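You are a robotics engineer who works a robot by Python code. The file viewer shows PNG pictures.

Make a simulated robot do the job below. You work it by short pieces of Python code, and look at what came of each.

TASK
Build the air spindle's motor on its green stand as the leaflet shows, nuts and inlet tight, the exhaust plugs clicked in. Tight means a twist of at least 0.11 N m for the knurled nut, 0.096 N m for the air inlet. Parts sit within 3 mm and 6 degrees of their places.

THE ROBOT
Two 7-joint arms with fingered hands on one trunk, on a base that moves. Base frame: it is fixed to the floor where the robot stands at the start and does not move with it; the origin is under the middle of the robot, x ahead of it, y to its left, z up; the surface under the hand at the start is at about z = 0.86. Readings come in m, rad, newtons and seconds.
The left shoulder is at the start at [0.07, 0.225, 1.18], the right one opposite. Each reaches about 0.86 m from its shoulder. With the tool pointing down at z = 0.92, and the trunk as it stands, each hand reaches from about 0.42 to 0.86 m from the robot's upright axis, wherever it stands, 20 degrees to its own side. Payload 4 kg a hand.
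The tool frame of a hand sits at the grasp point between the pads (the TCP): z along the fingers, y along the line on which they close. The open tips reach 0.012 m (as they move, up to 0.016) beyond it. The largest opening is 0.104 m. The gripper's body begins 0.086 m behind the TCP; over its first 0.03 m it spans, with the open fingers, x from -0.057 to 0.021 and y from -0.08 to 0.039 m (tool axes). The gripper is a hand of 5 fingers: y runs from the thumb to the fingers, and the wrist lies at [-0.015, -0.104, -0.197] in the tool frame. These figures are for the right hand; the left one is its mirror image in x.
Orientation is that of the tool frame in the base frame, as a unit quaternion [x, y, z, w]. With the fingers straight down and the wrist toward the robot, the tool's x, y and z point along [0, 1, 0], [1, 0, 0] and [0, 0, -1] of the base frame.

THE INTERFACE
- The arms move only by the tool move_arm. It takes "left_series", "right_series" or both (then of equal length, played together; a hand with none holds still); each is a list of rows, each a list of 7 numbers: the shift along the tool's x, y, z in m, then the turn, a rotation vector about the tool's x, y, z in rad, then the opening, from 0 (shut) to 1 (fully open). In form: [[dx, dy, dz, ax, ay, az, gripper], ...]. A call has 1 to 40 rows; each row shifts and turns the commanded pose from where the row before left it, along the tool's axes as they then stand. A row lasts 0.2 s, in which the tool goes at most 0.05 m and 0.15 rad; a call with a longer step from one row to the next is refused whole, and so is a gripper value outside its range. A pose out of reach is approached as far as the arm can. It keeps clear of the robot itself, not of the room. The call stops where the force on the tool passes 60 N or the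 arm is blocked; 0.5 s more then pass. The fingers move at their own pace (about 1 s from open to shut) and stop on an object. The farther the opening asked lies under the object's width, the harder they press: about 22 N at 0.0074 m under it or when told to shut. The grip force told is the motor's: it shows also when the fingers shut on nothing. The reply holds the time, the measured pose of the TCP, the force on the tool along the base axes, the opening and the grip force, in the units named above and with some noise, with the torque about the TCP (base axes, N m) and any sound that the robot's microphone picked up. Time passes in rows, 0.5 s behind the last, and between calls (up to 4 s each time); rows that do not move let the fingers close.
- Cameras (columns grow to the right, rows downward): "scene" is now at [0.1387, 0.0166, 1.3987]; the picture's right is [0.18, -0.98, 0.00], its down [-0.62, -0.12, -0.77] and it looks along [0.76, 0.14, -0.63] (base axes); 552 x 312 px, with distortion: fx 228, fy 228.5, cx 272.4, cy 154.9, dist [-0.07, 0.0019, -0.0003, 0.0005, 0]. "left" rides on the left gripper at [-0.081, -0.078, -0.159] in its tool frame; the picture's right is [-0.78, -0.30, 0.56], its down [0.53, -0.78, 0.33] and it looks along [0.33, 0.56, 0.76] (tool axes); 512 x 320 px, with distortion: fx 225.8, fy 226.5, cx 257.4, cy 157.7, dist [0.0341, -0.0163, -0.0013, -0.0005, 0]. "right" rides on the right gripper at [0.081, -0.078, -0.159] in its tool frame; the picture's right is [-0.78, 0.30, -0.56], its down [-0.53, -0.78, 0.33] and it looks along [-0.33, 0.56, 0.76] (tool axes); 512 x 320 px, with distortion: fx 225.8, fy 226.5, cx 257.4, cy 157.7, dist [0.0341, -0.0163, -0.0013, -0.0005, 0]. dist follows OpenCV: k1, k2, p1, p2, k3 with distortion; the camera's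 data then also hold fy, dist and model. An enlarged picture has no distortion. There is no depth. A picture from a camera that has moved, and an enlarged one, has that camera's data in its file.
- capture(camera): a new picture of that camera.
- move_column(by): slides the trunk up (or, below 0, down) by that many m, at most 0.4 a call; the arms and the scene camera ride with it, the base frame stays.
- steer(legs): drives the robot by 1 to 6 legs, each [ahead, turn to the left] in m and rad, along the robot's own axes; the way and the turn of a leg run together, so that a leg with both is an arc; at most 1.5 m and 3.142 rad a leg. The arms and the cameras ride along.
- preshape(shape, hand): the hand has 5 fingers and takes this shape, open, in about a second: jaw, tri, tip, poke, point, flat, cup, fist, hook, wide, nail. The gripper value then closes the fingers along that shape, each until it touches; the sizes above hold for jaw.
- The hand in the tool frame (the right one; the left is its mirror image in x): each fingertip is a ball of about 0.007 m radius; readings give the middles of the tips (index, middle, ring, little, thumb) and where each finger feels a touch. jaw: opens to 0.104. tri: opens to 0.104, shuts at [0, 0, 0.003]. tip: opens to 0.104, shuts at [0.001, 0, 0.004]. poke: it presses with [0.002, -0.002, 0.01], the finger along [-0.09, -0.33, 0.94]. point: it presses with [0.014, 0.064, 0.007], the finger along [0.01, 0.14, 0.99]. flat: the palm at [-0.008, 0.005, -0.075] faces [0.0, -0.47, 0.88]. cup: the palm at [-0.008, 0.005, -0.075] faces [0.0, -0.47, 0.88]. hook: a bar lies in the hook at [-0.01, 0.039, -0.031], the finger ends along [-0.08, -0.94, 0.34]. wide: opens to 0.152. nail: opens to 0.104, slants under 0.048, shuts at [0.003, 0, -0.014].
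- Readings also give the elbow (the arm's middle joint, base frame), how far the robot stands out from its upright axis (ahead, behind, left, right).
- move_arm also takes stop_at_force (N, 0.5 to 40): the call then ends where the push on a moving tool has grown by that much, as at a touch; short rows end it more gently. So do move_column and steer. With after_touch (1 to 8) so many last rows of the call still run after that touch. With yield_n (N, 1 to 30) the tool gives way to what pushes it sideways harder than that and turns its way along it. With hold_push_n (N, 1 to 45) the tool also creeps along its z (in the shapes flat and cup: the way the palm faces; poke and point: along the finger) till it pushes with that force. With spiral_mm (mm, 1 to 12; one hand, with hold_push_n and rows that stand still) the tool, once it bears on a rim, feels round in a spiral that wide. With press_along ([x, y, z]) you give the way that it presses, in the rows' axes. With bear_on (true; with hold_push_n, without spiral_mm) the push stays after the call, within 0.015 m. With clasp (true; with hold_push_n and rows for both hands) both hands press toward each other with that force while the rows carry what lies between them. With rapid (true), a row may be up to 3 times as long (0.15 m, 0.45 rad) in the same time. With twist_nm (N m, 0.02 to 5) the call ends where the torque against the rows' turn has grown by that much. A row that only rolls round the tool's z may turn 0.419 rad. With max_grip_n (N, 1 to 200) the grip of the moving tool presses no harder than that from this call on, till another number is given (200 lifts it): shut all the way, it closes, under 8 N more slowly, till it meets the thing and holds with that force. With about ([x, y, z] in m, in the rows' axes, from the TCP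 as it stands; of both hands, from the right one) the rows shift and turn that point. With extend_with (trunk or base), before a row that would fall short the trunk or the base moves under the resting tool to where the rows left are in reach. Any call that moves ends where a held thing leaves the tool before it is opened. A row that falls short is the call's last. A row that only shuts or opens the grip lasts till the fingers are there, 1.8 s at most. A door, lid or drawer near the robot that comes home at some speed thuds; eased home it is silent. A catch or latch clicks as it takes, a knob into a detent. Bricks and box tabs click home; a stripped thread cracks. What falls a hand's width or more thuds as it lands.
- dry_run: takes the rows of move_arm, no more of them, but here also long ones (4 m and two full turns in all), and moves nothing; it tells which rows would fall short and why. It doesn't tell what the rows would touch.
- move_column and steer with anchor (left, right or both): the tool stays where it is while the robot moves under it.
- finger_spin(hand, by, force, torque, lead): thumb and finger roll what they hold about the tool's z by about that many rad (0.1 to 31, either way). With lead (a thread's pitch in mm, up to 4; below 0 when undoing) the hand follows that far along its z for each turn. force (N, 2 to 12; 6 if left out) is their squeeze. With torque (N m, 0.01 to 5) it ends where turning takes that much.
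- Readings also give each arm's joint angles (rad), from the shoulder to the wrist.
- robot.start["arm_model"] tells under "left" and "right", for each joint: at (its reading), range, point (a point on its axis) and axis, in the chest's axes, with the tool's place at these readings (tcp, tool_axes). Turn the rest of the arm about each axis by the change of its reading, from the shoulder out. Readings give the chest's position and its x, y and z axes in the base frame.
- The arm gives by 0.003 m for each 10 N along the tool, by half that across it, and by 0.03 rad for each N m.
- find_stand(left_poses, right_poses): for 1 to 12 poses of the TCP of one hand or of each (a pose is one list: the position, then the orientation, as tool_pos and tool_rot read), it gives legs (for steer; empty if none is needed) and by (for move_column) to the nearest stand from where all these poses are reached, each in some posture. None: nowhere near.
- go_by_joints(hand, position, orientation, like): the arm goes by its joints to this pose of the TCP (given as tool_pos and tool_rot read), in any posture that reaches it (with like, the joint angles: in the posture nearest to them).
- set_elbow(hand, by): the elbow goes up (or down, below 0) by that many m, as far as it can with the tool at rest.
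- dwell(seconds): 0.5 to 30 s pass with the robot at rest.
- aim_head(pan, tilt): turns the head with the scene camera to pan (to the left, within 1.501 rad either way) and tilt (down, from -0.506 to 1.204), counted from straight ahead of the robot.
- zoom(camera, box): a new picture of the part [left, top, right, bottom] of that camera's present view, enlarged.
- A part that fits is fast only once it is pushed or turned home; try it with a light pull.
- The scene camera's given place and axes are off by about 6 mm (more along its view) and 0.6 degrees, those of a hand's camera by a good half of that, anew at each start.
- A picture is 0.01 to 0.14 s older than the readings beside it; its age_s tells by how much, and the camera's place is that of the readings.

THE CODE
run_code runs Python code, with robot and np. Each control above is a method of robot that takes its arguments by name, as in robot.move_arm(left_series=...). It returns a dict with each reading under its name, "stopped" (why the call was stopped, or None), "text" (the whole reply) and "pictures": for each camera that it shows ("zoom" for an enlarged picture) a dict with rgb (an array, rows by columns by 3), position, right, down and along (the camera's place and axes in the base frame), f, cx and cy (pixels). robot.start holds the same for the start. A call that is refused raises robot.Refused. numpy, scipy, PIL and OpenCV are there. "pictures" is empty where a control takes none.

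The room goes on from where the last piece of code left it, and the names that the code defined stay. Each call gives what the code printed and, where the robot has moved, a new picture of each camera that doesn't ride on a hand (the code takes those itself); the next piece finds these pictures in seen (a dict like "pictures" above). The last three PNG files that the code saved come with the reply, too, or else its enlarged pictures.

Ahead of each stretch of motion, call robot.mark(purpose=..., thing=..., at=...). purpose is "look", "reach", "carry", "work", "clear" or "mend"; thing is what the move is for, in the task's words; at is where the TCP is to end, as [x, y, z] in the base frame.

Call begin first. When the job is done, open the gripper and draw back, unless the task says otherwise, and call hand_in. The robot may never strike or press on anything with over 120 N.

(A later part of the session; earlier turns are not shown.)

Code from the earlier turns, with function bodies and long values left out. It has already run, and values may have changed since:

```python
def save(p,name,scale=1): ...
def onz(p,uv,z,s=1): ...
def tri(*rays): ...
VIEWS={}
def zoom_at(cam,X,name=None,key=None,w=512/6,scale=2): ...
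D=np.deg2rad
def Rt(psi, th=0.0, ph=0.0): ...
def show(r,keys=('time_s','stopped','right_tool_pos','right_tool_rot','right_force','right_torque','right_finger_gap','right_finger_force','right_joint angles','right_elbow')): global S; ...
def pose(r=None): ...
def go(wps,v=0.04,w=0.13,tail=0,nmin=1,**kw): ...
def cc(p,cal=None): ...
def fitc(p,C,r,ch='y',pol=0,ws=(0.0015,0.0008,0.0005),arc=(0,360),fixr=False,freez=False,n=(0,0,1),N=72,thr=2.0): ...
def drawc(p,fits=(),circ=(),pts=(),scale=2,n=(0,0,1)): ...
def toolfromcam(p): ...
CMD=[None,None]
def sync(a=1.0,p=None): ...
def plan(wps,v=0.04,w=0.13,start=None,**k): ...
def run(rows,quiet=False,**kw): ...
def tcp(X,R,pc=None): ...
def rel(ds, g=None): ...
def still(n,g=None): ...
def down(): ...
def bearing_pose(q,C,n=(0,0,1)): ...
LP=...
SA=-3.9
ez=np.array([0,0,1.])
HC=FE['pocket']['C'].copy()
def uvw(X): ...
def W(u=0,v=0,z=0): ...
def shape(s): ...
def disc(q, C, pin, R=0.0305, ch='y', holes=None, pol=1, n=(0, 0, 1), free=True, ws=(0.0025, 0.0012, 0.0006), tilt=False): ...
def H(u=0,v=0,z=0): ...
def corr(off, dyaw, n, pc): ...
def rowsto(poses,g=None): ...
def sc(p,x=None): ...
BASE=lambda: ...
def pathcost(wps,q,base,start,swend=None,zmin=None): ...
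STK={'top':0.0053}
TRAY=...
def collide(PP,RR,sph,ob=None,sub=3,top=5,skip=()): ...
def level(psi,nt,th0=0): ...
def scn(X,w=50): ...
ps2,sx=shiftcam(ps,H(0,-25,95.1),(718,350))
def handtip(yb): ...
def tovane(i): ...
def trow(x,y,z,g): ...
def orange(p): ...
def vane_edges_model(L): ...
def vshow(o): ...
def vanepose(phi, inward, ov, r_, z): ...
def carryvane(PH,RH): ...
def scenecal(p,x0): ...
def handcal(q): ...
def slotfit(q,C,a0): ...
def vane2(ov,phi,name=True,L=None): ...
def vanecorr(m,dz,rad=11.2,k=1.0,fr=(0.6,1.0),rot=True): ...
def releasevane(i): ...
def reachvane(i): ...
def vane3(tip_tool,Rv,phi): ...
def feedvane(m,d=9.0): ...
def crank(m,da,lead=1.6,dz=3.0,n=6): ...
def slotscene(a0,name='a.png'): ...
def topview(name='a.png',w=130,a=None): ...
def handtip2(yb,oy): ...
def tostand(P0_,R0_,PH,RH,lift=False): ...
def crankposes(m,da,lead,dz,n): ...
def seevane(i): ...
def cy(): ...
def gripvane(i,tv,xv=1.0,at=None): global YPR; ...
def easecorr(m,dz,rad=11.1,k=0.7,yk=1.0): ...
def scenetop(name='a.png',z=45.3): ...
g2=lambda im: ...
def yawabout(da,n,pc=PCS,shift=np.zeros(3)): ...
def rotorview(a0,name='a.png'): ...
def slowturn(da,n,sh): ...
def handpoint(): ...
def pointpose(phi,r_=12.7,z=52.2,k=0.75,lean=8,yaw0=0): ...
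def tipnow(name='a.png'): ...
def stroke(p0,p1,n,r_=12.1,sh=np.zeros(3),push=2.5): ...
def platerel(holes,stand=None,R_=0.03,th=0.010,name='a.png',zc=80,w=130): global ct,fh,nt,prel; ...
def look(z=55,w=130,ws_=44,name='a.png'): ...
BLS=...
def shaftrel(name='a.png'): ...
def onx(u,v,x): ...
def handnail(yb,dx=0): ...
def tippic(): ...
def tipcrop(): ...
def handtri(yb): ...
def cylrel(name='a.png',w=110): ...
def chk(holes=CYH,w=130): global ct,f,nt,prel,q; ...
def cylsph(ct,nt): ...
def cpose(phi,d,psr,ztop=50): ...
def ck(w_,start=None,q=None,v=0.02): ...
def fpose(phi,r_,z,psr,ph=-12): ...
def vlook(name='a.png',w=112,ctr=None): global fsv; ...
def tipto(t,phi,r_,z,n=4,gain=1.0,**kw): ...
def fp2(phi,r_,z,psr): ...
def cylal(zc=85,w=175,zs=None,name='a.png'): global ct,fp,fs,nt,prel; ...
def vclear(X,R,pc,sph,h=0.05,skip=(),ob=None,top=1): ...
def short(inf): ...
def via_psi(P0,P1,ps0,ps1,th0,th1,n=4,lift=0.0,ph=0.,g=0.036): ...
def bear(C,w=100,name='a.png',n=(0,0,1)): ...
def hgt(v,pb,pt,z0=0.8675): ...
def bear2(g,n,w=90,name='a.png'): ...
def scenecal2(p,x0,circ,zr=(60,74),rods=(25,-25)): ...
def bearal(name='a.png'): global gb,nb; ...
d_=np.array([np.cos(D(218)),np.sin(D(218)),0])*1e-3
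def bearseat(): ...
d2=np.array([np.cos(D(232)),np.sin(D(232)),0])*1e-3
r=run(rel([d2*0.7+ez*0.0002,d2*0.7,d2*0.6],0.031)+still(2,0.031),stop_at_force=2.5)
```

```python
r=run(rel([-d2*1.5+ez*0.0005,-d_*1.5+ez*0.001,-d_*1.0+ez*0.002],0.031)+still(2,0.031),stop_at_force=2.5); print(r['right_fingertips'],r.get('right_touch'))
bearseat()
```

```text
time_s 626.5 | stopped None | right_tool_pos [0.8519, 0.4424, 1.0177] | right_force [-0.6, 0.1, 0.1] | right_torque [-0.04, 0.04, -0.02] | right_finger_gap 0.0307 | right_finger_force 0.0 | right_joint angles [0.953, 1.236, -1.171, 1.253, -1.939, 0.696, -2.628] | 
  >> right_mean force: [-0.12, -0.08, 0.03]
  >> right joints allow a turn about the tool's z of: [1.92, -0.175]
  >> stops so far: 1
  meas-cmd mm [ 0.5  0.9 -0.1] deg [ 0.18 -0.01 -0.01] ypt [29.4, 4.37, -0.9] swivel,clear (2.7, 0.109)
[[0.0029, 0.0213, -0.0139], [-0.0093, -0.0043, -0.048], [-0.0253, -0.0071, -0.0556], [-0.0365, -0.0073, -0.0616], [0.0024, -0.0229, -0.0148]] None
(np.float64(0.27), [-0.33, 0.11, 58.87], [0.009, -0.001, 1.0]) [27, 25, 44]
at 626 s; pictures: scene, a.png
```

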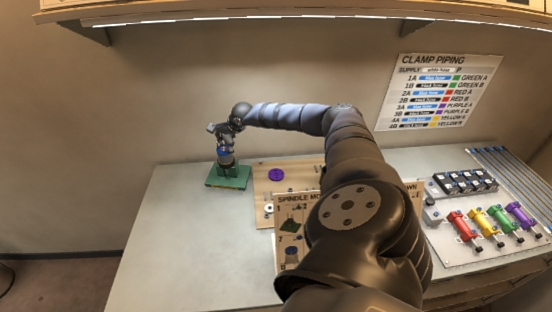

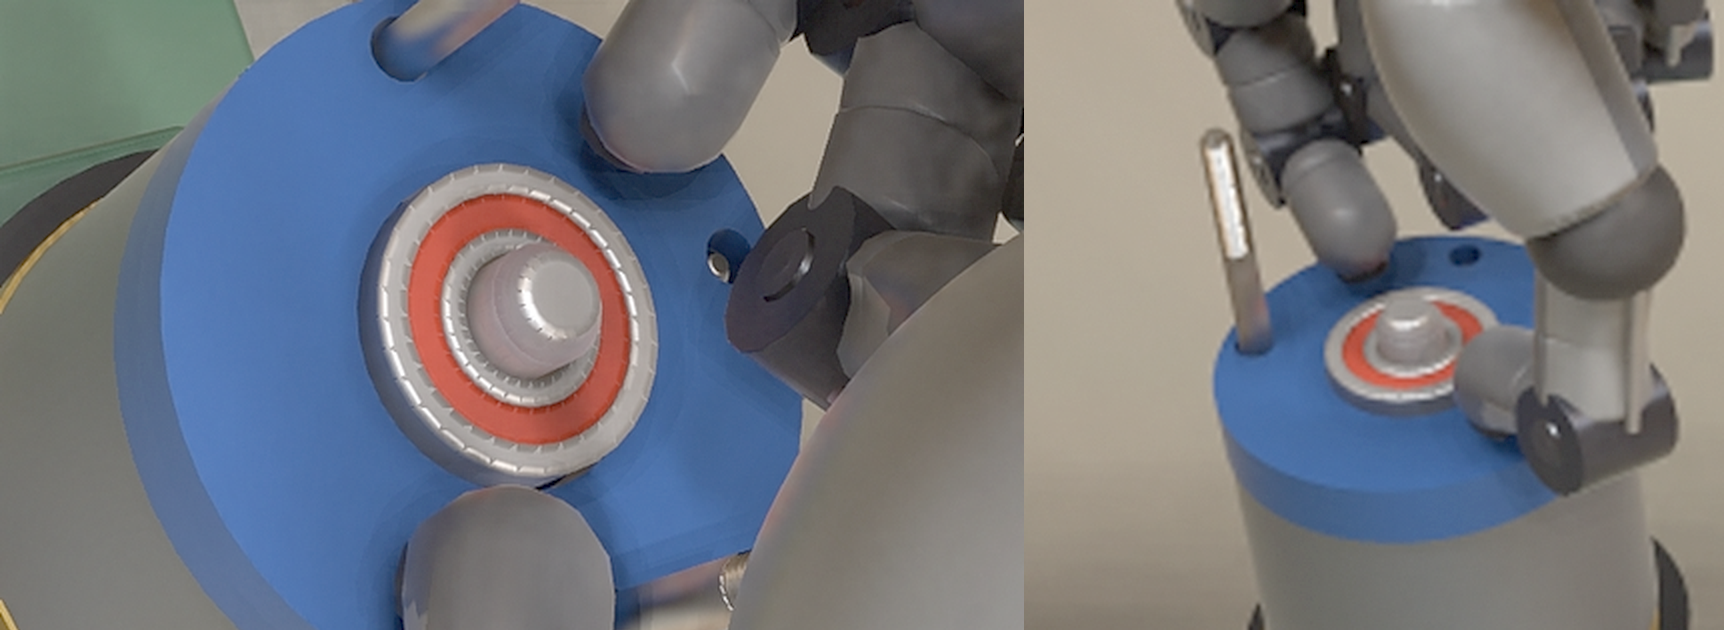

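```python
STK['top']=0.0585
print([k for k in VIEWS if 'white' in k])
ims=[drawc(VIEWS[k]) for k in VIEWS if 'white' in k][:3]
qs=zoom_at('scene',np.array([0.655,0.295,0.875]),w=40); VIEWS['34s_white']=qs
ims.append(np.pad(drawc(qs),((0,10),(0,0),(0,0)))[:640,40:1064])
while len(ims)<4: ims.append(ims[0]*0)
save({'rgb':np.vstack([np.hstack(ims[:2]),np.hstack(ims[2:4])])},'a.png',0.8)
print(LP[[0,-1]],LP.shape)
```

```text
['0_white', '12_white', '14_white', '15_white']
[[ 0.521  0.308  1.126]
 [ 0.35  -0.095  0.865]] (720, 3)
at 626 s; pictures: a.png
```

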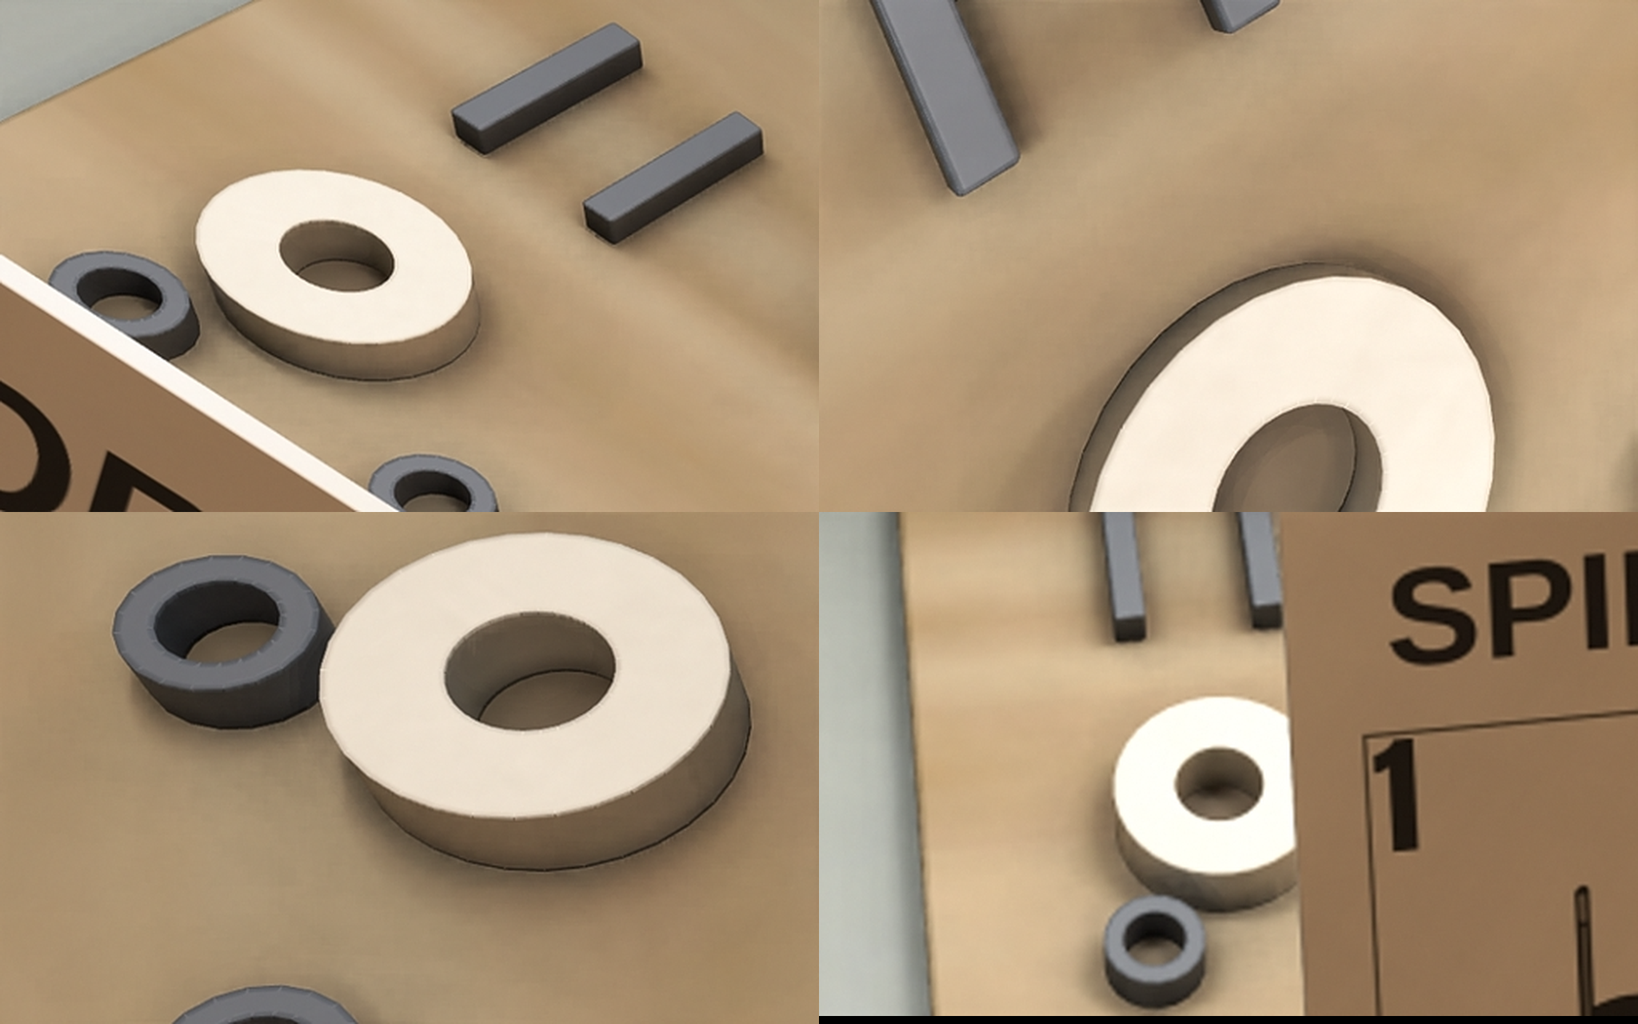

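```python
v14=cc(VIEWS['14_white']); v15=VIEWS['15_white']; v0=cc(VIEWS['0_white'])
s_=2*0.8
def P_(u,v,ox=0,oy=0): return ((u/0.8-ox),(v/0.8-oy))
# top centres of the hole in view 14 (bottom-left tile) and view 0 (top-left tile)
c14=P_(530,671,0,640); c0=P_(337,256)
X=tri([(v14,c14),(v0,c0)],2) if False else None
for z in(0.876,0.878,0.880,0.882): print(z,onz(v14,c14,z,2).round(4),onz(v0,c0,z,2).round(4))
Cw=onz(v14,c14,0.879,2)
fo=fitc(VIEWS['14_white'],Cw,0.019,'y',-1,ws=(0.003,0.0015,0.0007)); fi=fitc(VIEWS['14_white'],fo['C'],0.008,'y',1,ws=(0.002,0.001,0.0005)); print(fo['C'],fo['r'],fo['n'],fi['C'],fi['r'],fi['n'])
for zb in(0.8675,):
    print('bottom edge pt',onz(v14,P_(545,870,0,640),zb,2), 'dist',np.linalg.norm(onz(v14,P_(545,870,0,640),zb,2)[:2]-fo['C'][:2]))
print('grey',onz(v14,P_(217,622,0,640),0.8755,2),onz(v14,P_(113,630,0,640),0.8755,2))
print('bars',onz(v0,P_(485,155),0.8675,2),onz(v0,P_(614,245),0.8675,2),onz(v0,P_(642,65),0.8675,2),'ring2',onz(v0,P_(432,490),0.8755,2))
save({'rgb':drawc(VIEWS['14_white'],[fo,fi],circ=[(fo['C']-ez*(fo['C'][2]-0.8675),fo['r'])])},'a.png')
```

```text
0.876 [0.6524 0.3038 0.876 ] [0.6563 0.3022 0.876 ]
0.878 [0.6526 0.3024 0.878 ] [0.6553 0.3011 0.878 ]
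0.88 [0.6529 0.3009 0.88  ] [0.6543 0.2999 0.88  ]
0.882 [0.6531 0.2994 0.882 ] [0.6532 0.2988 0.882 ]
[0.6528 0.3017 0.879 ] 0.0189758648137351 72 [0.6528 0.3017 0.879 ] 0.007952758383398388 72
bottom edge pt [0.6484 0.2832 0.8675] dist 0.019024549845862892
grey [0.6256 0.3173 0.8755] [0.6168 0.3182 0.8755]
bars [0.6974 0.3076 0.8675] [0.6958 0.2817 0.8675] [0.7368 0.3057 0.8675] ring2 [0.6251 0.2622 0.8755]
at 626 s; pictures: a.png
```

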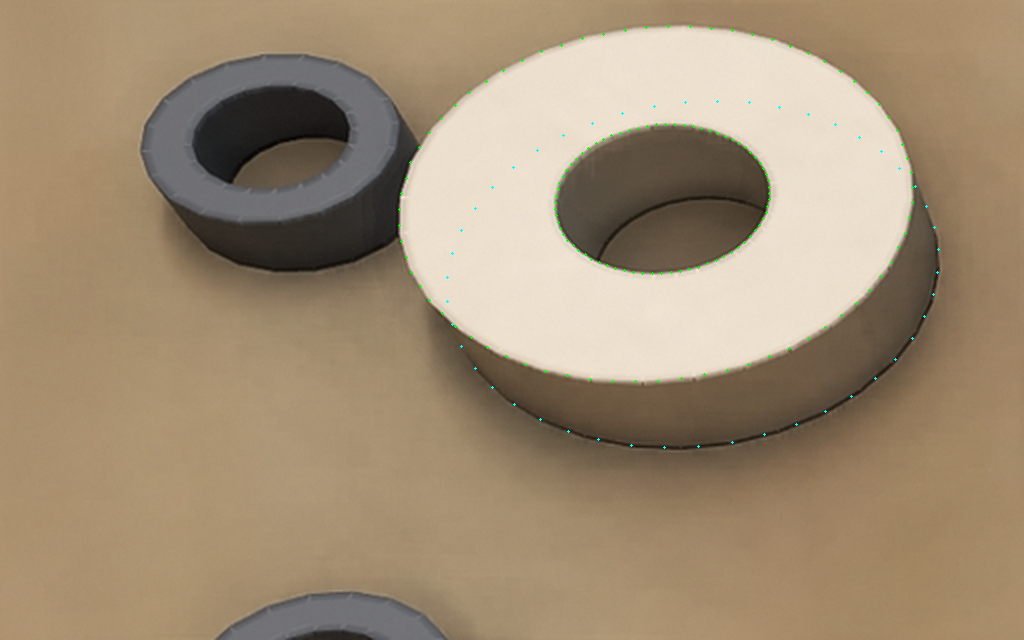

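```python
CW=np.array([0.653,0.3015,0.879]); TRAY.pop('white',None)
TRAY.update({'g1':(0.6256,0.3173,0.009,0.877),'g2':(0.625,0.262,0.009,0.877)})
for i,x in enumerate(np.arange(0.699,0.736,0.006)): TRAY['barA%d'%i]=(x,0.3105,0.004,0.874); TRAY['barB%d'%i]=(x,0.2847,0.004,0.874)
q0=np.array(S['right_joint angles']); st=(CMD[0].copy(),CMD[1].copy())
PT=np.array([0,-0.0005,0.0037])
for base in(BASE(),):
  for ps in(-165,-158,-130,-110,-95,-80,-65):
    for th,ph in((0,0),):
      R_=Rt(ps,th,ph); P_=np.r_[CW[:2],0.8775]-R_@PT; Pa=H(-25,-10,125)
      w_=[(CMD[0]+ez*0.04,CMD[1],0.05),(Pa,Rt(15,2),0.05)]+via_psi(Pa,P_+ez*0.09,15,ps,2,th,n=5,ph=8,g=0.05)+[(P_,R_,0.05)]
      print(ps,th,short(pathcost(w_,q0,base,st)[1]),vclear(np.r_[CW[:2],0.8775],R_,PT,np.vstack([handtri(30),handtri(24)]),skip=('table',)),vclear(np.r_[CW[:2],0.8775],R_,PT,handtip(31),skip=('table',)))
```

```text
-165 0 {'n': 31.0, 'mg': 0.06, 'elb': -0.074, 'clr': 0.04, 'err': 0.0, 'wall': 0.038, 'sw': 4.0, 'q': array([ 0.58,  1.09, -0.97,  1.09, -1.49,  1.68,  0.48])} [('g1', np.float64(-2.5), 1, [-9.0, 24.0, 4.0])] [('barA0', np.float64(5.3), 1, [0.0, -32.0, 3.0])]
-158 0 {'n': 30.0, 'mg': 0.07, 'elb': -0.074, 'clr': 0.041, 'err': 0.0, 'wall': 0.038, 'sw': 4.0, 'q': array([ 0.61,  1.08, -1.  ,  1.11, -1.54,  1.7 ,  0.4 ])} [('g1', np.float64(0.7), 1, [-9.0, 24.0, 4.0])] [('barA0', np.float64(6.7), 1, [0.0, -32.0, 3.0])]
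-130 0 {'n': 26.0, 'mg': 0.1, 'elb': -0.074, 'clr': 0.044, 'err': 0.0, 'wall': 0.038, 'sw': 6.0, 'q': array([ 0.67,  1.08, -1.13,  1.25, -1.75,  1.73,  0.13])} [('g2', np.float64(1.0), 1, [9.0, 32.0, 1.0])] [('g2', np.float64(-0.4), 1, [2.0, 33.0, 1.0])]
-110 0 {'n': 24.0, 'mg': 0.12, 'elb': -0.074, 'clr': 0.04, 'err': 0.0, 'wall': 0.038, 'sw': 8.0, 'q': array([ 0.69,  1.11, -1.21,  1.39, -1.91,  1.72, -0.05])} [('g2', np.float64(-0.6), 1, [-9.0, 32.0, 1.0])] [('g2', np.float64(3.7), 1, [2.0, 33.0, 1.0])]
-95 0 {'n': 22.0, 'mg': 0.15, 'elb': -0.074, 'clr': 0.033, 'err': 0.0, 'wall': 0.038, 'sw': 10.0, 'q': array([ 0.69,  1.14, -1.26,  1.49, -2.04,  1.69, -0.19])} [('g2', np.float64(2.4), 1, [-9.0, 32.0, 1.0])] [('g2', np.float64(11.2), 1, [2.0, 33.0, 1.0])]
-80 0 {'n': 20.0, 'mg': 0.2, 'elb': -0.073, 'clr': 0.021, 'err': 0.0, 'wall': 0.038, 'sw': 12.0, 'q': array([ 0.69,  1.17, -1.31,  1.6 , -2.17,  1.64, -0.32])} [('g1', np.float64(8.6), 1, [0.0, -25.0, 3.0])] [('g1', np.float64(10.7), 1, [0.0, -32.0, 3.0])]
-65 0 {'n': 18.0, 'mg': 0.28, 'elb': -0.07, 'clr': 0.007, 'err': 0.0, 'wall': 0.038, 'sw': 15.0, 'q': array([ 0.68,  1.22, -1.36,  1.7 , -2.31,  1.57, -0.46])} [('g1', np.float64(2.3), 1, [0.0, -25.0, 3.0])] [('g1', np.float64(3.1), 1, [0.0, -32.0, 3.0])]
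at 626 s; pictures: none, as the robot has not moved
```

```python
for ps,th in((-90,-5),(-92,-4),(-88,-7)):
    R_=Rt(ps,th); P_=np.r_[CW[:2],0.8775]-R_@PT; Pa=H(-30,-20,128)
    w_=[(CMD[0]+ez*0.04,CMD[1],0.05),(Pa,Rt(10,2),0.05)]+via_psi(Pa,P_+ez*0.07,10,ps,2,th,n=4,ph=6,g=0.05)+[(P_,R_,0.05)]
    print(ps,th,short(pathcost(w_,q0,BASE(),st)[1]),vclear(np.r_[CW[:2],0.8775],R_,PT,np.vstack([handtri(31),handtri(23)]),skip=('table',)))
for psr in(-50,-42,-35,-25):
    print(psr,vclear(H(0,0,67.5),Rt(SA+psr,-5),PT,np.vstack([handtri(30),handtri(22)]),skip=('housing',),top=2))
```

```text
-90 -5 {'n': 20.0, 'mg': 0.18, 'elb': -0.071, 'clr': 0.036, 'err': 0.0, 'wall': 0.038, 'sw': 9.0, 'q': array([ 0.69,  1.13, -1.25,  1.46, -2.03,  1.7 , -0.34])} [('g2', np.float64(4.6), 1, [-9.0, 33.0, 1.0])]
-92 -4 {'n': 21.0, 'mg': 0.18, 'elb': -0.071, 'clr': 0.036, 'err': 0.0, 'wall': 0.038, 'sw': 9.0, 'q': array([ 0.69,  1.13, -1.25,  1.46, -2.02,  1.7 , -0.3 ])} [('g2', np.float64(3.6), 1, [-9.0, 33.0, 1.0])]
-88 -7 {'n': 20.0, 'mg': 0.18, 'elb': -0.071, 'clr': 0.037, 'err': 0.0, 'wall': 0.038, 'sw': 9.0, 'q': array([ 0.7 ,  1.13, -1.25,  1.45, -2.02,  1.7 , -0.4 ])} [('g2', np.float64(5.6), 1, [-9.0, 31.0, 4.0])]
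-50 [('rodR', np.float64(-1.7), 1, [-9.0, 22.0, 4.0]), ('rodL', np.float64(6.3), 1, [1.0, -33.0, -22.0])]
-42 [('rodR', np.float64(1.7), 1, [-9.0, 22.0, 4.0]), ('pin', np.float64(8.3), 1, [9.0, 22.0, 4.0])]
-35 [('rodR', np.float64(4.6), 1, [-9.0, 22.0, 4.0]), ('pin', np.float64(7.2), 1, [9.0, 22.0, 4.0])]
-25 [('pin', np.float64(6.7), 1, [9.0, 22.0, 4.0]), ('rodR', np.float64(8.6), 1, [-9.0, 22.0, 4.0])]
at 626 s; pictures: none, as the robot has not moved
```

```python
Rw=Rt(-88,-5); Pw=np.r_[CW[:2],0.8775]-Rw@PT
robot.mark(purpose='clear',thing='bearing',at=[float(x) for x in CMD[0]+ez*0.045])
r=run(rel([[0,0,z] for z in(0.006,0.012,0.015,0.012)],0.031))
robot.mark(purpose='reach',thing='white ring',at=[float(x) for x in Pw])
Pa=H(-30,-20,118)
w_=[(Pa,Rt(12,2),0.05)]+via_psi(Pa,Pw+ez*0.085,12,-88,2,-5,n=4,ph=6,g=0.09)
rows,PP,RR=plan(w_); cl=collide(PP,RR,handnail(30),top=2); print(cl); assert cl[0][1]>3
r=go(w_); assert not r['stopped']
shape('tri')
r=go([(Pw+ez*0.03,Rw,0.049)],v=0.025,tail=2); print(r['right_fingertips'])
WH=[(0,0,0.01897,0,'y',-1),(0,0,0.00795,0,'y',1)]
def white(C,n=(0,0,1),name='a.png',w=100,tilt=False,ws=(0.003,0.0015,0.0007,0.0005)):
    q=zoom_at('right',C,w=w); f=disc(q,C,0,holes=WH,n=n,tilt=tilt,ws=ws); Pq,Rq=toolfromcam(q)
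    print('ring',f['C'].round(4),f['n'].round(3),f['cnt'],'in tool',(Rq.T@(f['C']-Pq)*1e3).round(2),'pads - top',((Pq+Rq@PT-f['C'])*1e3).round(2))
    save({'rgb':drawc(q,[f])},name); return f,Pq,Rq
f,Pq,Rq=white(CW,w=120)
```

```text
time_s 627.9 | stopped None | right_tool_pos [0.8521, 0.4432, 1.0645] | right_force [0.6, 0.5, -0.4] | right_torque [0.0, 0.02, -0.07] | right_finger_gap 0.0305 | right_finger_force 0.1 | right_joint angles [1.018, 1.276, -1.136, 1.311, -1.927, 0.803, -2.641] | 
  >> right joints allow a turn about the tool's z of: [1.92, -0.175]
  >> stops so far: 1
  meas-cmd mm [0.7 1.7 1.7] deg [ 0.18 -0.01 -0.01] ypt [29.4, 4.37, -0.9] swivel,clear (-0.7, 0.122)
[('rodR', np.float64(16.3), 6, [4.0, 47.0, -21.0]), ('rodL', np.float64(19.8), 1, [3.0, 30.0, -15.0])]
time_s 631.8 | stopped None | right_tool_pos [0.6512, 0.3023, 0.9663] | right_force [0.2, 0.2, -0.5] | right_torque [0.03, 0.03, 0.06] | right_finger_gap 0.0933 | right_finger_force 0.1 | right_joint angles [0.75, 1.25, -1.147, 1.676, -1.981, 1.878, -0.344] | 
  >> right joints allow a turn about the tool's z of: [6.283, -2.269]
  >> stops so far: 1
  meas-cmd mm [-2.1  1.3  0.1] deg [0.1  0.27 0.29] ypt [-87.71, -5.27, 0.11] swivel,clear (4.9, 0.069)
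time_s 632.7 | stopped None | right_tool_pos [0.6517, 0.3022, 0.9662] | right_force [1.3, 0.8, -0.3] | right_finger_gap 0.0948 | 
  >> stops so far: 1
[[0.0093, 0.0585, 0.003], [-0.009, 0.0537, 0.0039], [-0.0257, -0.0068, -0.0553], [-0.0363, -0.0089, -0.0623], [0.0004, -0.0592, 0.0023]]
time_s 634.6 | stopped None | right_tool_pos [0.6542, 0.3013, 0.9127] | right_force [0.0, -0.1, 0.5] | right_torque [-0.02, 0.03, 0.0] | right_finger_gap 0.0491 | right_finger_force 0.2 | right_joint angles [0.728, 1.178, -1.232, 1.557, -2.021, 1.759, -0.351] | 
  >> right_mean force: [0.14, 0.29, -0.06]
  >> right joints allow a turn about the tool's z of: [5.061, -2.269]
  >> stops so far: 1
  meas-cmd mm [0.9 0.3 1.5] deg [-0.03  0.16  0.07] ypt [-87.93, -5.16, -0.02] swivel,clear (7.9, 0.047)
[[0.0087, 0.0315, 0.0039], [-0.0089, 0.0325, 0.0042], [-0.0257, -0.0068, -0.0553], [-0.0366, -0.0079, -0.0618], [0.0006, -0.0321, 0.0028]]
ring [0.6543 0.3015 0.878 ] [-0.  0.  1.] [93, 37] in tool [ 2.82 -0.04 33.28] pads - top [-0.2   0.45 29.72]
at 635 s; pictures: scene, a.png
```

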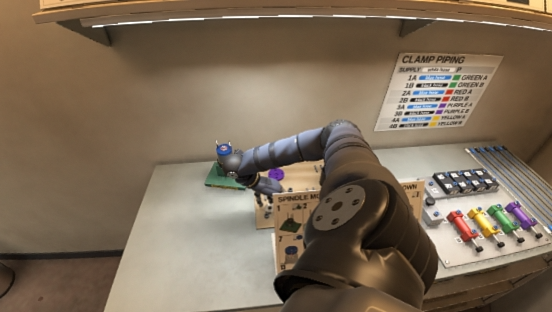

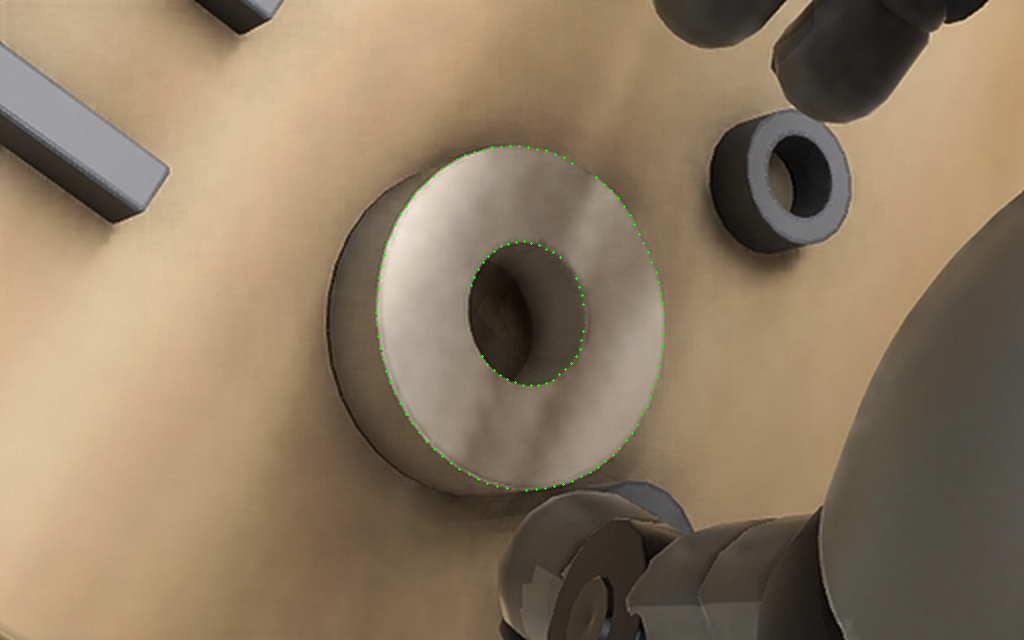

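```python
dd=f['C']-ez*0.0022-(Pq+Rq@np.array([0,0.0003,0.0037])); dd[:2]*=0.7
r=run(rel([[dd[0]*0.6,dd[1]*0.6,dd[2]*0.38],[dd[0]*0.4,dd[1]*0.4,dd[2]*0.32],[0,0,dd[2]*0.17],[0,0,dd[2]*0.08],[0,0,dd[2]*0.05]],0.0465),stop_at_force=3)
print(r.get('right_touch'))
r=run(still(3,0.0),hold_push_n=2,press_along=down(),max_grip_n=6); print(r['right_fingertips'],r.get('right_touch'))
f,Pq,Rq=white(f['C']); gw=Rq.T@(f['C']-Pq)
assert r['right_finger_force']>4 and r['right_finger_gap']>0.025 and gw[2]<0.004
robot.mark(purpose='carry',thing='white ring',at=[float(x) for x in H(0,0,71.5)])
r=run(rel([[0,0,0.003],[0,0,0.007],[0,0,0.008]],0.0)+still(1,0.0)); print(r['right_fingertips'],r.get('right_touch'))
P_,R_=pose(); f,Pq,Rq=white(P_+R_@gw,tilt=True,name='b.png'); gw=Rq.T@(f['C']-Pq); nw=Rq.T@f['n']
```

```text
time_s 637.0 | stopped stopped in row 5 (right hand): the force on the tool changed by as much as was asked; the commanded pose now lies on the row's line, as far along as the tool got | right_tool_pos [0.6528, 0.3011, 0.8825] | right_force [0.1, -0.3, 0.7] | right_torque [-0.04, 0.0, 0.04] | right_finger_gap 0.0464 | right_finger_force 0.0 | right_joint angles [0.698, 1.127, -1.251, 1.478, -2.049, 1.702, -0.36] | 
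  >> right_touch: [[0.0129, 0.0318, 0.0118], -, -, -, -]
  >> right joints allow a turn about the tool's z of: [3.665, -1.745]
  >> stops so far: 1
  >> stopped in row 5 (right hand): the force on the tool changed by as much as was asked; the commanded pose now lies on the row's line, as far along as the tool got
  meas-cmd mm [-1.  -0.3  2.7] deg [-0.02  0.1   0.04] ypt [-87.93, -5.16, -0.02] swivel,clear (8.9, 0.035)
[[0.0129, 0.0318, 0.0118], None, None, None, None]
time_s 638.7 | stopped None | right_tool_pos [0.6528, 0.3013, 0.8825] | right_force [0.0, -1.6, 0.7] | right_torque [-0.06, -0.01, 0.02] | right_finger_gap 0.0304 | right_finger_force 6.1 | right_joint angles [0.698, 1.127, -1.251, 1.478, -2.049, 1.702, -0.36] | 
  >> right_mean force: [-0.01, -0.8, 1.15]
  >> right_touch: [[0.009, 0.018, 0.0059], [-0.0048, 0.0172, 0.0025], -, -, [0.001, -0.018, 0.0037]]
  >> right joints allow a turn about the tool's z of: [3.665, -1.745]
  >> stops so far: 1
  meas-cmd mm [-1.  -0.1  0. ] deg [-0.02  0.1   0.04] ypt [-87.93, -5.16, -0.02] swivel,clear (8.9, 0.035)
[[0.0087, 0.0216, 0.0039], [-0.0092, 0.0215, 0.0041], [-0.0253, -0.007, -0.0597], [-0.036, -0.0068, -0.0665], [-0.0007, -0.0228, 0.0025]] [[0.009, 0.018, 0.0059], [-0.0048, 0.0172, 0.0025], None, None, [0.001, -0.018, 0.0037]]
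ring [0.654  0.2999 0.878 ] [-0. -0.  1.] [61, 29] in tool [0.56 0.99 3.45] pads - top [-0.64  1.47 -0.2 ]
time_s 639.9 | stopped None | right_tool_pos [0.6537, 0.3011, 0.9001] | right_force [0.4, -0.1, -0.1] | right_torque [-0.01, 0.04, -0.02] | right_finger_gap 0.0308 | right_finger_force 5.5 | right_joint angles [0.714, 1.161, -1.239, 1.529, -2.033, 1.737, -0.354] | 
  >> right_touch: [[0.0084, 0.0168, 0.0041], [-0.0046, 0.0164, 0.0032], -, -, [0.0014, -0.018, 0.0032]]
  >> right joints allow a turn about the tool's z of: [4.712, -2.269]
  >> stops so far: 1
  meas-cmd mm [-0.1 -0.3 -0.4] deg [-0.02  0.1   0.04] ypt [-87.93, -5.16, -0.02] swivel,clear (8.4, 0.042)
[[0.0087, 0.0216, 0.0039], [-0.0092, 0.0215, 0.0041], [-0.0251, -0.0043, -0.0649], [-0.0359, -0.0058, -0.0693], [-0.0007, -0.0228, 0.0025]] [[0.0084, 0.0168, 0.0041], [-0.0046, 0.0164, 0.0032], None, None, [0.0014, -0.018, 0.0032]]
ring [0.6534 0.2988 0.8965] [-0.015  0.     1.   ] [61, 27] in tool [0.15 1.36 4.16] pads - top [-0.17  1.86  0.47]
at 640 s; pictures: scene, a.png, b.png
```

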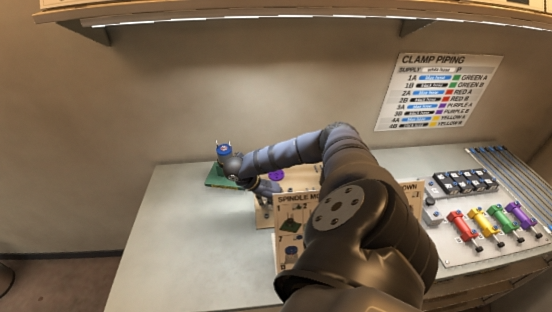

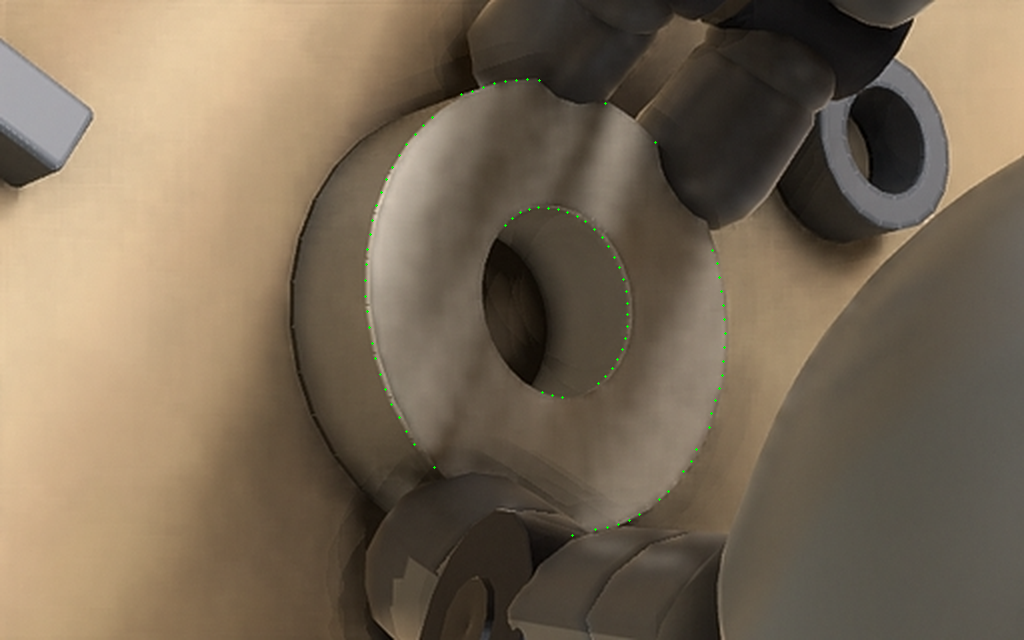

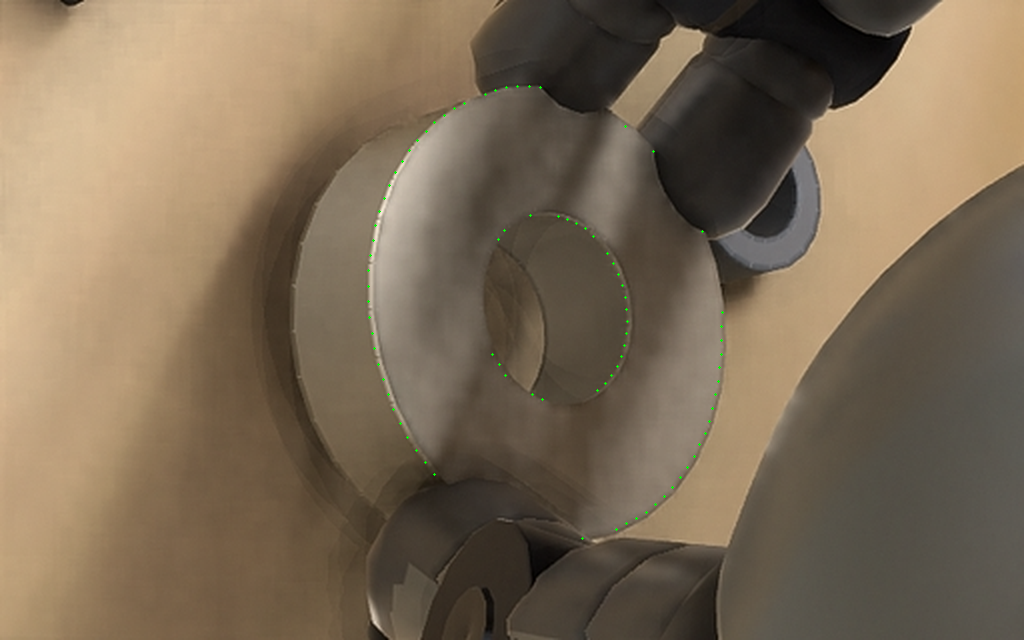

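```python
gw=np.array([0.3,1.2,3.9])*1e-3; nw=0.5*nw+0.5*(Rt(-88,-5).T@ez); nw/=np.linalg.norm(nw)
RS=level(SA-25,nw,-5); PS=tcp(H(-0.5,0.6,69.5),RS,gw)
WS=np.array([np.r_[gw-nw*0.0055+0.0135*np.array([np.cos(a),np.sin(a),0]),0.0055] for a in np.linspace(0,6.28,24)])
w_=[(CMD[0]+[0.01,0.005,0.05],CMD[1],0.),(np.r_[0.75,0.40,1.04],Rt(-68,-3,3),0.),(PS+W(-40,0,42),Rt(-47,-5,0),0.),(PS+W(-8,0,40),RS,0.),(PS+W(0,0,30),RS,0.),(PS+ez*0.014,RS,0.)]
inf=pathcost(w_,np.array(S['right_joint angles']),BASE(),(CMD[0].copy(),CMD[1].copy()))[1]; print(short(inf))
rows,PP,RR=plan(w_,0.025,0.1); cl=collide(PP,RR,np.vstack([WS,handtri(22)]),top=3,skip=('table','g1','g2')); print(cl)
assert inf['mg']>0.05 and cl[0][1]>3
r=go(w_[:-1],v=0.028,w=0.1,tail=1); print(r.get('right_touch'))
def whiteal(name='a.png'):
    global gw,nw
    P_,R_=pose(); q=zoom_at('right',(P_+R_@gw+H(0,0,55))/2,w=130); Pq,Rq=toolfromcam(q)
    f=disc(q,Pq+Rq@gw,0,holes=[(0,0,0.01897,0,'y',0),(0,0,0.00795,0,'y',0)],n=Rq@nw,tilt=True,ws=(0.0015,0.0007,0.0005)); gw=Rq.T@(f['C']-Pq); nw=Rq.T@f['n']
    fs=disc(q,HC+W(-1,0.7,0),SA,holes=[BLS[0],BLS[2],BLS[4]],ws=(0.003,0.0015,0.0007,0.0005))
    o=uvw(f['C']-fs['C'])*1e3; print('hand cam: top centre',o.round(2),'n',uvw(f['n']).round(3),f['cnt'],'stand',(uvw(fs['C']-HC)*1e3).round(2),fs['cnt'],'gw',(gw*1e3).round(2))
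    p=scn(H(0,0,(o[2]+60)/2),36); xs,e=scenecal2(p,sx,[(H(0,0,55.3),0.030,'y',0,(0,360))],rods=(25,-25)); ps=sc(p,xs)
    save({'rgb':np.hstack([drawc(q,[fs,f])[:630],drawc(ps,circ=[(H(*o),0.019),(H(*o),0.008),(H(0,0,55.3),0.03)])[:630,200:900]])},name); return o,f['n']
o,n=whiteal()
```

```text
{'n': 11.0, 'mg': 0.07, 'elb': -0.094, 'clr': 0.052, 'err': 0.0, 'wall': 0.063, 'sw': -7.0, 'q': array([ 1.24,  0.87, -1.29,  0.98, -2.39,  1.65, -1.46])}
[('rodL', np.float64(3.2), 15, [12.0, -6.0, 9.0]), ('rodR', np.float64(4.2), 15, [-12.0, 7.0, 9.0]), ('housing', np.float64(12.7), 16, [14.0, 1.0, 9.0])]
time_s 643.3 | stopped None | right_tool_pos [0.8509, 0.4458, 1.0678] | right_force [0.9, 0.4, -0.8] | right_torque [0.01, 0.0, 0.0] | right_finger_gap 0.0308 | right_finger_force 5.7 | right_joint angles [1.274, 0.866, -1.3, 0.979, -2.382, 1.674, -1.473] | 
  >> right_touch: [[0.0079, 0.0167, 0.0041], [-0.0053, 0.0168, 0.0027], -, -, [0.0012, -0.0183, 0.0032]]
  >> right joints allow a turn about the tool's z of: [0.524, -1.396]
  >> stops so far: 1
  meas-cmd mm [1.5 0.1 0.4] deg [-0.02  0.09 -0.22] ypt [-42.78, -5.6, 0.07] swivel,clear (-7.2, 0.114)
[[0.0079, 0.0167, 0.0041], [-0.0053, 0.0168, 0.0027], None, None, [0.0012, -0.0183, 0.0032]]
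hand cam: top centre [  0.31   0.68 100.88] n [-0.    -0.019  1.   ] [50, 46] stand [-1.02 -0.7   0.06] [23, 46, 57] gw [0.77 0.75 2.65]
at 643 s; pictures: scene, a.png
```

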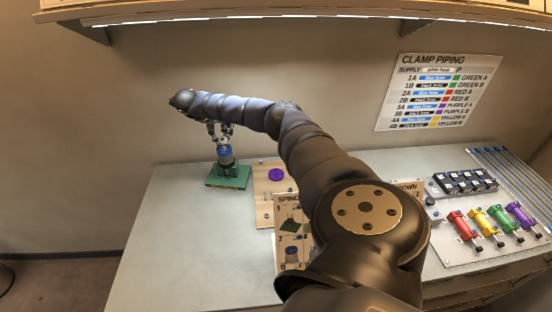

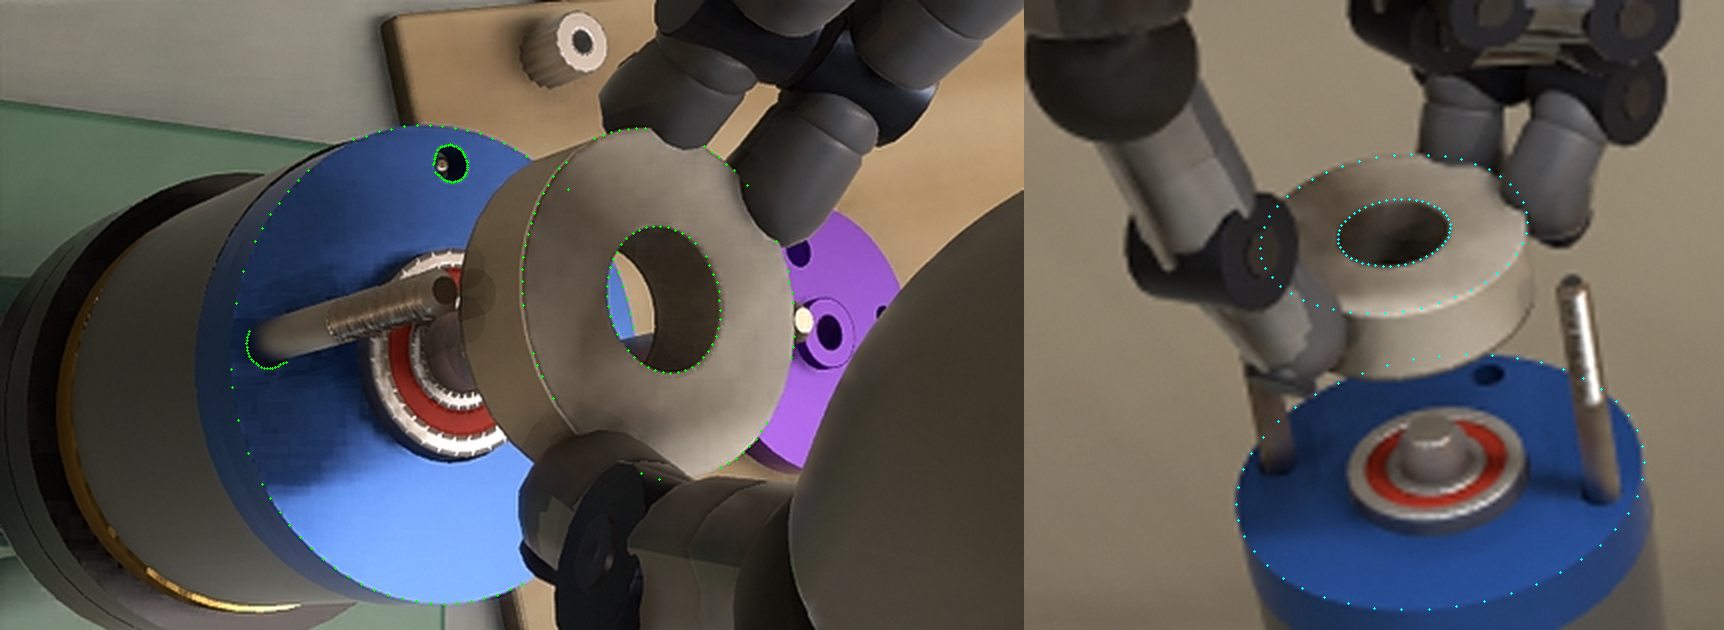

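```python
P1,R1=corr((0.25,0.55),0,0.5*n+0.5*ez,gw)
r=run(rowsto([(P1-ez*z*1e-3,R1) for z in(4,9,14,19,23,26)],0)+still(1,0),stop_at_force=2.5)
o,n=whiteal()
```

```text
time_s 644.9 | stopped None | right_tool_pos [0.8488, 0.4442, 1.0396] | right_force [1.0, 0.6, 0.4] | right_torque [0.01, 0.01, -0.01] | right_finger_gap 0.0308 | right_finger_force 6.0 | right_joint angles [1.234, 0.846, -1.312, 0.944, -2.384, 1.628, -1.454] | 
  >> right_touch: [[0.008, 0.0165, 0.0035], [-0.005, 0.0175, 0.0026], -, -, [0.0012, -0.0179, 0.0032]]
  >> right joints allow a turn about the tool's z of: [0.349, -1.396]
  >> stops so far: 1
  meas-cmd mm [-0.7 -1.1 -1.9] deg [ 0.08 -0.04 -0.13] ypt [-42.77, -5.95, -0.15] swivel,clear (-5.8, 0.104)
hand cam: top centre [ 0.35 -0.83 73.21] n [ 0.001 -0.01   1.   ] [48, 44] stand [-1.47  1.1  -1.11] [23, 36, 49] gw [0.75 0.78 2.73]
at 645 s; pictures: scene, a.png
```

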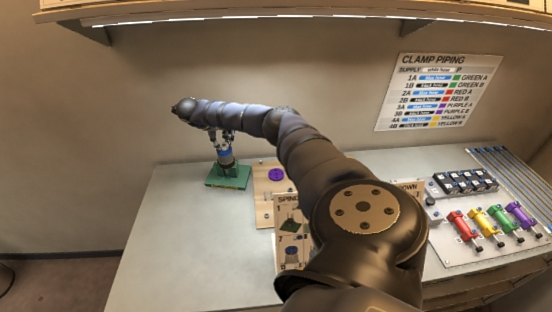

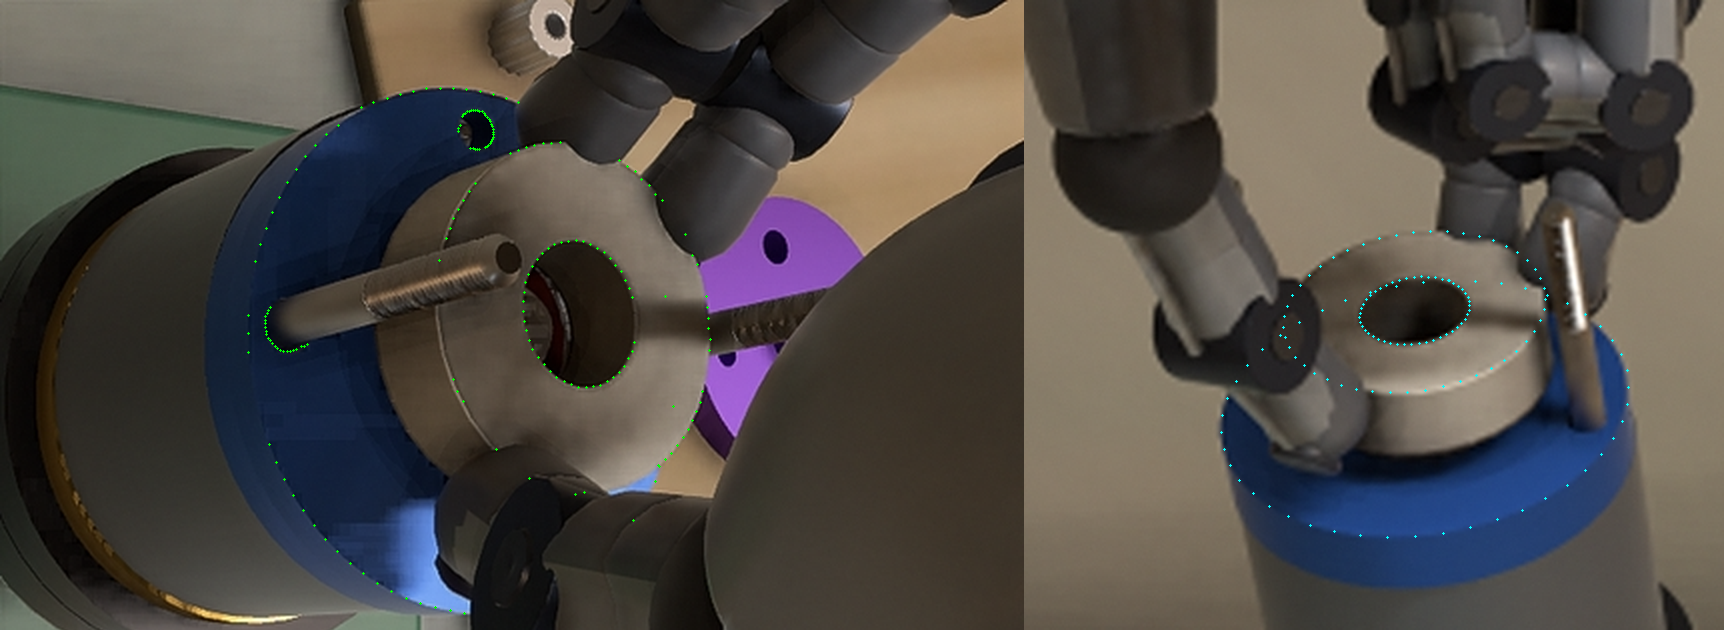

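```python
r=run(rel([W(-0.2,0.7,-1.5),W(0,0,-1.2),W(0,0,-1),W(0,0,-0.8),W(0,0,-0.7)],0),stop_at_force=2.5)
o,n=whiteal('b.png')
assert o[2]<71.2
robot.mark(purpose='clear',thing='white ring',at=[float(x) for x in H(0,0,118)])
r=run(still(1,0.045)); sync(0.7)
r=run(rel([[0,0,z] for z in(0.005,0.012,0.016,0.013)],0.046))
q=zoom_at('right',H(0,0,62),w=100)
f=disc(q,H(-1,0.6,69.5),0,holes=[(0,0,0.01897,0,'y',0),(0,0,0.00795,0,'y',0)],tilt=True,ws=(0.003,0.0015,0.0007,0.0005)); fs=disc(q,HC+W(-1,0.7,0),SA,holes=[BLS[0],BLS[2],BLS[4]],ws=(0.003,0.0015,0.0007,0.0005))
print((uvw(f['C']-fs['C'])*1e3).round(2),f['n'].round(3),f['cnt'],fs['cnt'])
ps=sc(scn(H(0,0,62),36),sx); save({'rgb':np.hstack([drawc(q,[fs,f])[:630],drawc(ps)[:630,200:900]])},'a.png')
```

```text
time_s 646.8 | stopped stopped in row 5 (right hand): the force on the tool changed by as much as was asked; the commanded pose now lies on the row's line, as far along as the tool got | right_tool_pos [0.85, 0.4458, 1.0369] | right_force [-0.4, -0.3, 0.2] | right_torque [-0.03, -0.02, 0.02] | right_finger_gap 0.0313 | right_finger_force 5.8 | right_joint angles [1.23, 0.838, -1.314, 0.934, -2.386, 1.623, -1.452] | 
  >> right_touch: [[0.0076, 0.0167, 0.0034], [-0.0045, 0.0162, 0.0031], -, -, [0.0013, -0.0182, 0.0037]]
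  >> right joints allow a turn about the tool's z of: [0.524, -1.396]
  >> stops so far: 1
  >> stopped in row 5 (right hand): the force on the tool changed by as much as was asked; the commanded pose now lies on the row's line, as far along as the tool got
  meas-cmd mm [ 0.5 -0.2  0.6] deg [ 0.08 -0.04 -0.13] ypt [-42.77, -5.95, -0.15] swivel,clear (-5.7, 0.103)
hand cam: top centre [-2.32 -0.14 67.36] n [0.002 0.002 1.   ] [50, 35] stand [-1.57  1.47  2.9 ] [11, 17, 19] gw [0.69 0.73 2.63]
time_s 648.2 | stopped None | right_tool_pos [0.8502, 0.4458, 1.0365] | right_force [0.2, 0.8, 0.8] | right_torque [-0.04, -0.01, -0.01] | right_finger_gap 0.0445 | right_finger_force 0.1 | right_joint angles [1.23, 0.838, -1.314, 0.934, -2.386, 1.621, -1.452] | 
  >> right_mean force: [0.17, 0.05, 0.22]
  >> right joints allow a turn about the tool's z of: [0.524, -1.396]
  >> stops so far: 1
  meas-cmd mm [ 0.7 -0.2 -0.4] deg [ 0.08 -0.04 -0.13] ypt [-42.77, -5.95, -0.15] swivel,clear (-5.7, 0.103)
time_s 649.4 | stopped None | right_tool_pos [0.8481, 0.4473, 1.0841] | right_force [-0.2, 0.5, 0.8] | right_torque [0.0, -0.01, -0.02] | right_finger_gap 0.0454 | right_finger_force 0.0 | right_joint angles [1.304, 0.869, -1.309, 0.995, -2.379, 1.709, -1.482] | 
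  >> right joints allow a turn about the tool's z of: [0.524, -1.396]
  >> stops so far: 1
  meas-cmd mm [-1.9  1.4  1.5] deg [ 0.03 -0.01 -0.04] ypt [-42.77, -5.95, -0.15] swivel,clear (-7.4, 0.12)
[-0.49  1.2  70.21] [-0.002  0.006  1.   ] [92, 48] [22, 48, 67]
at 649 s; pictures: scene, b.png, a.png
```

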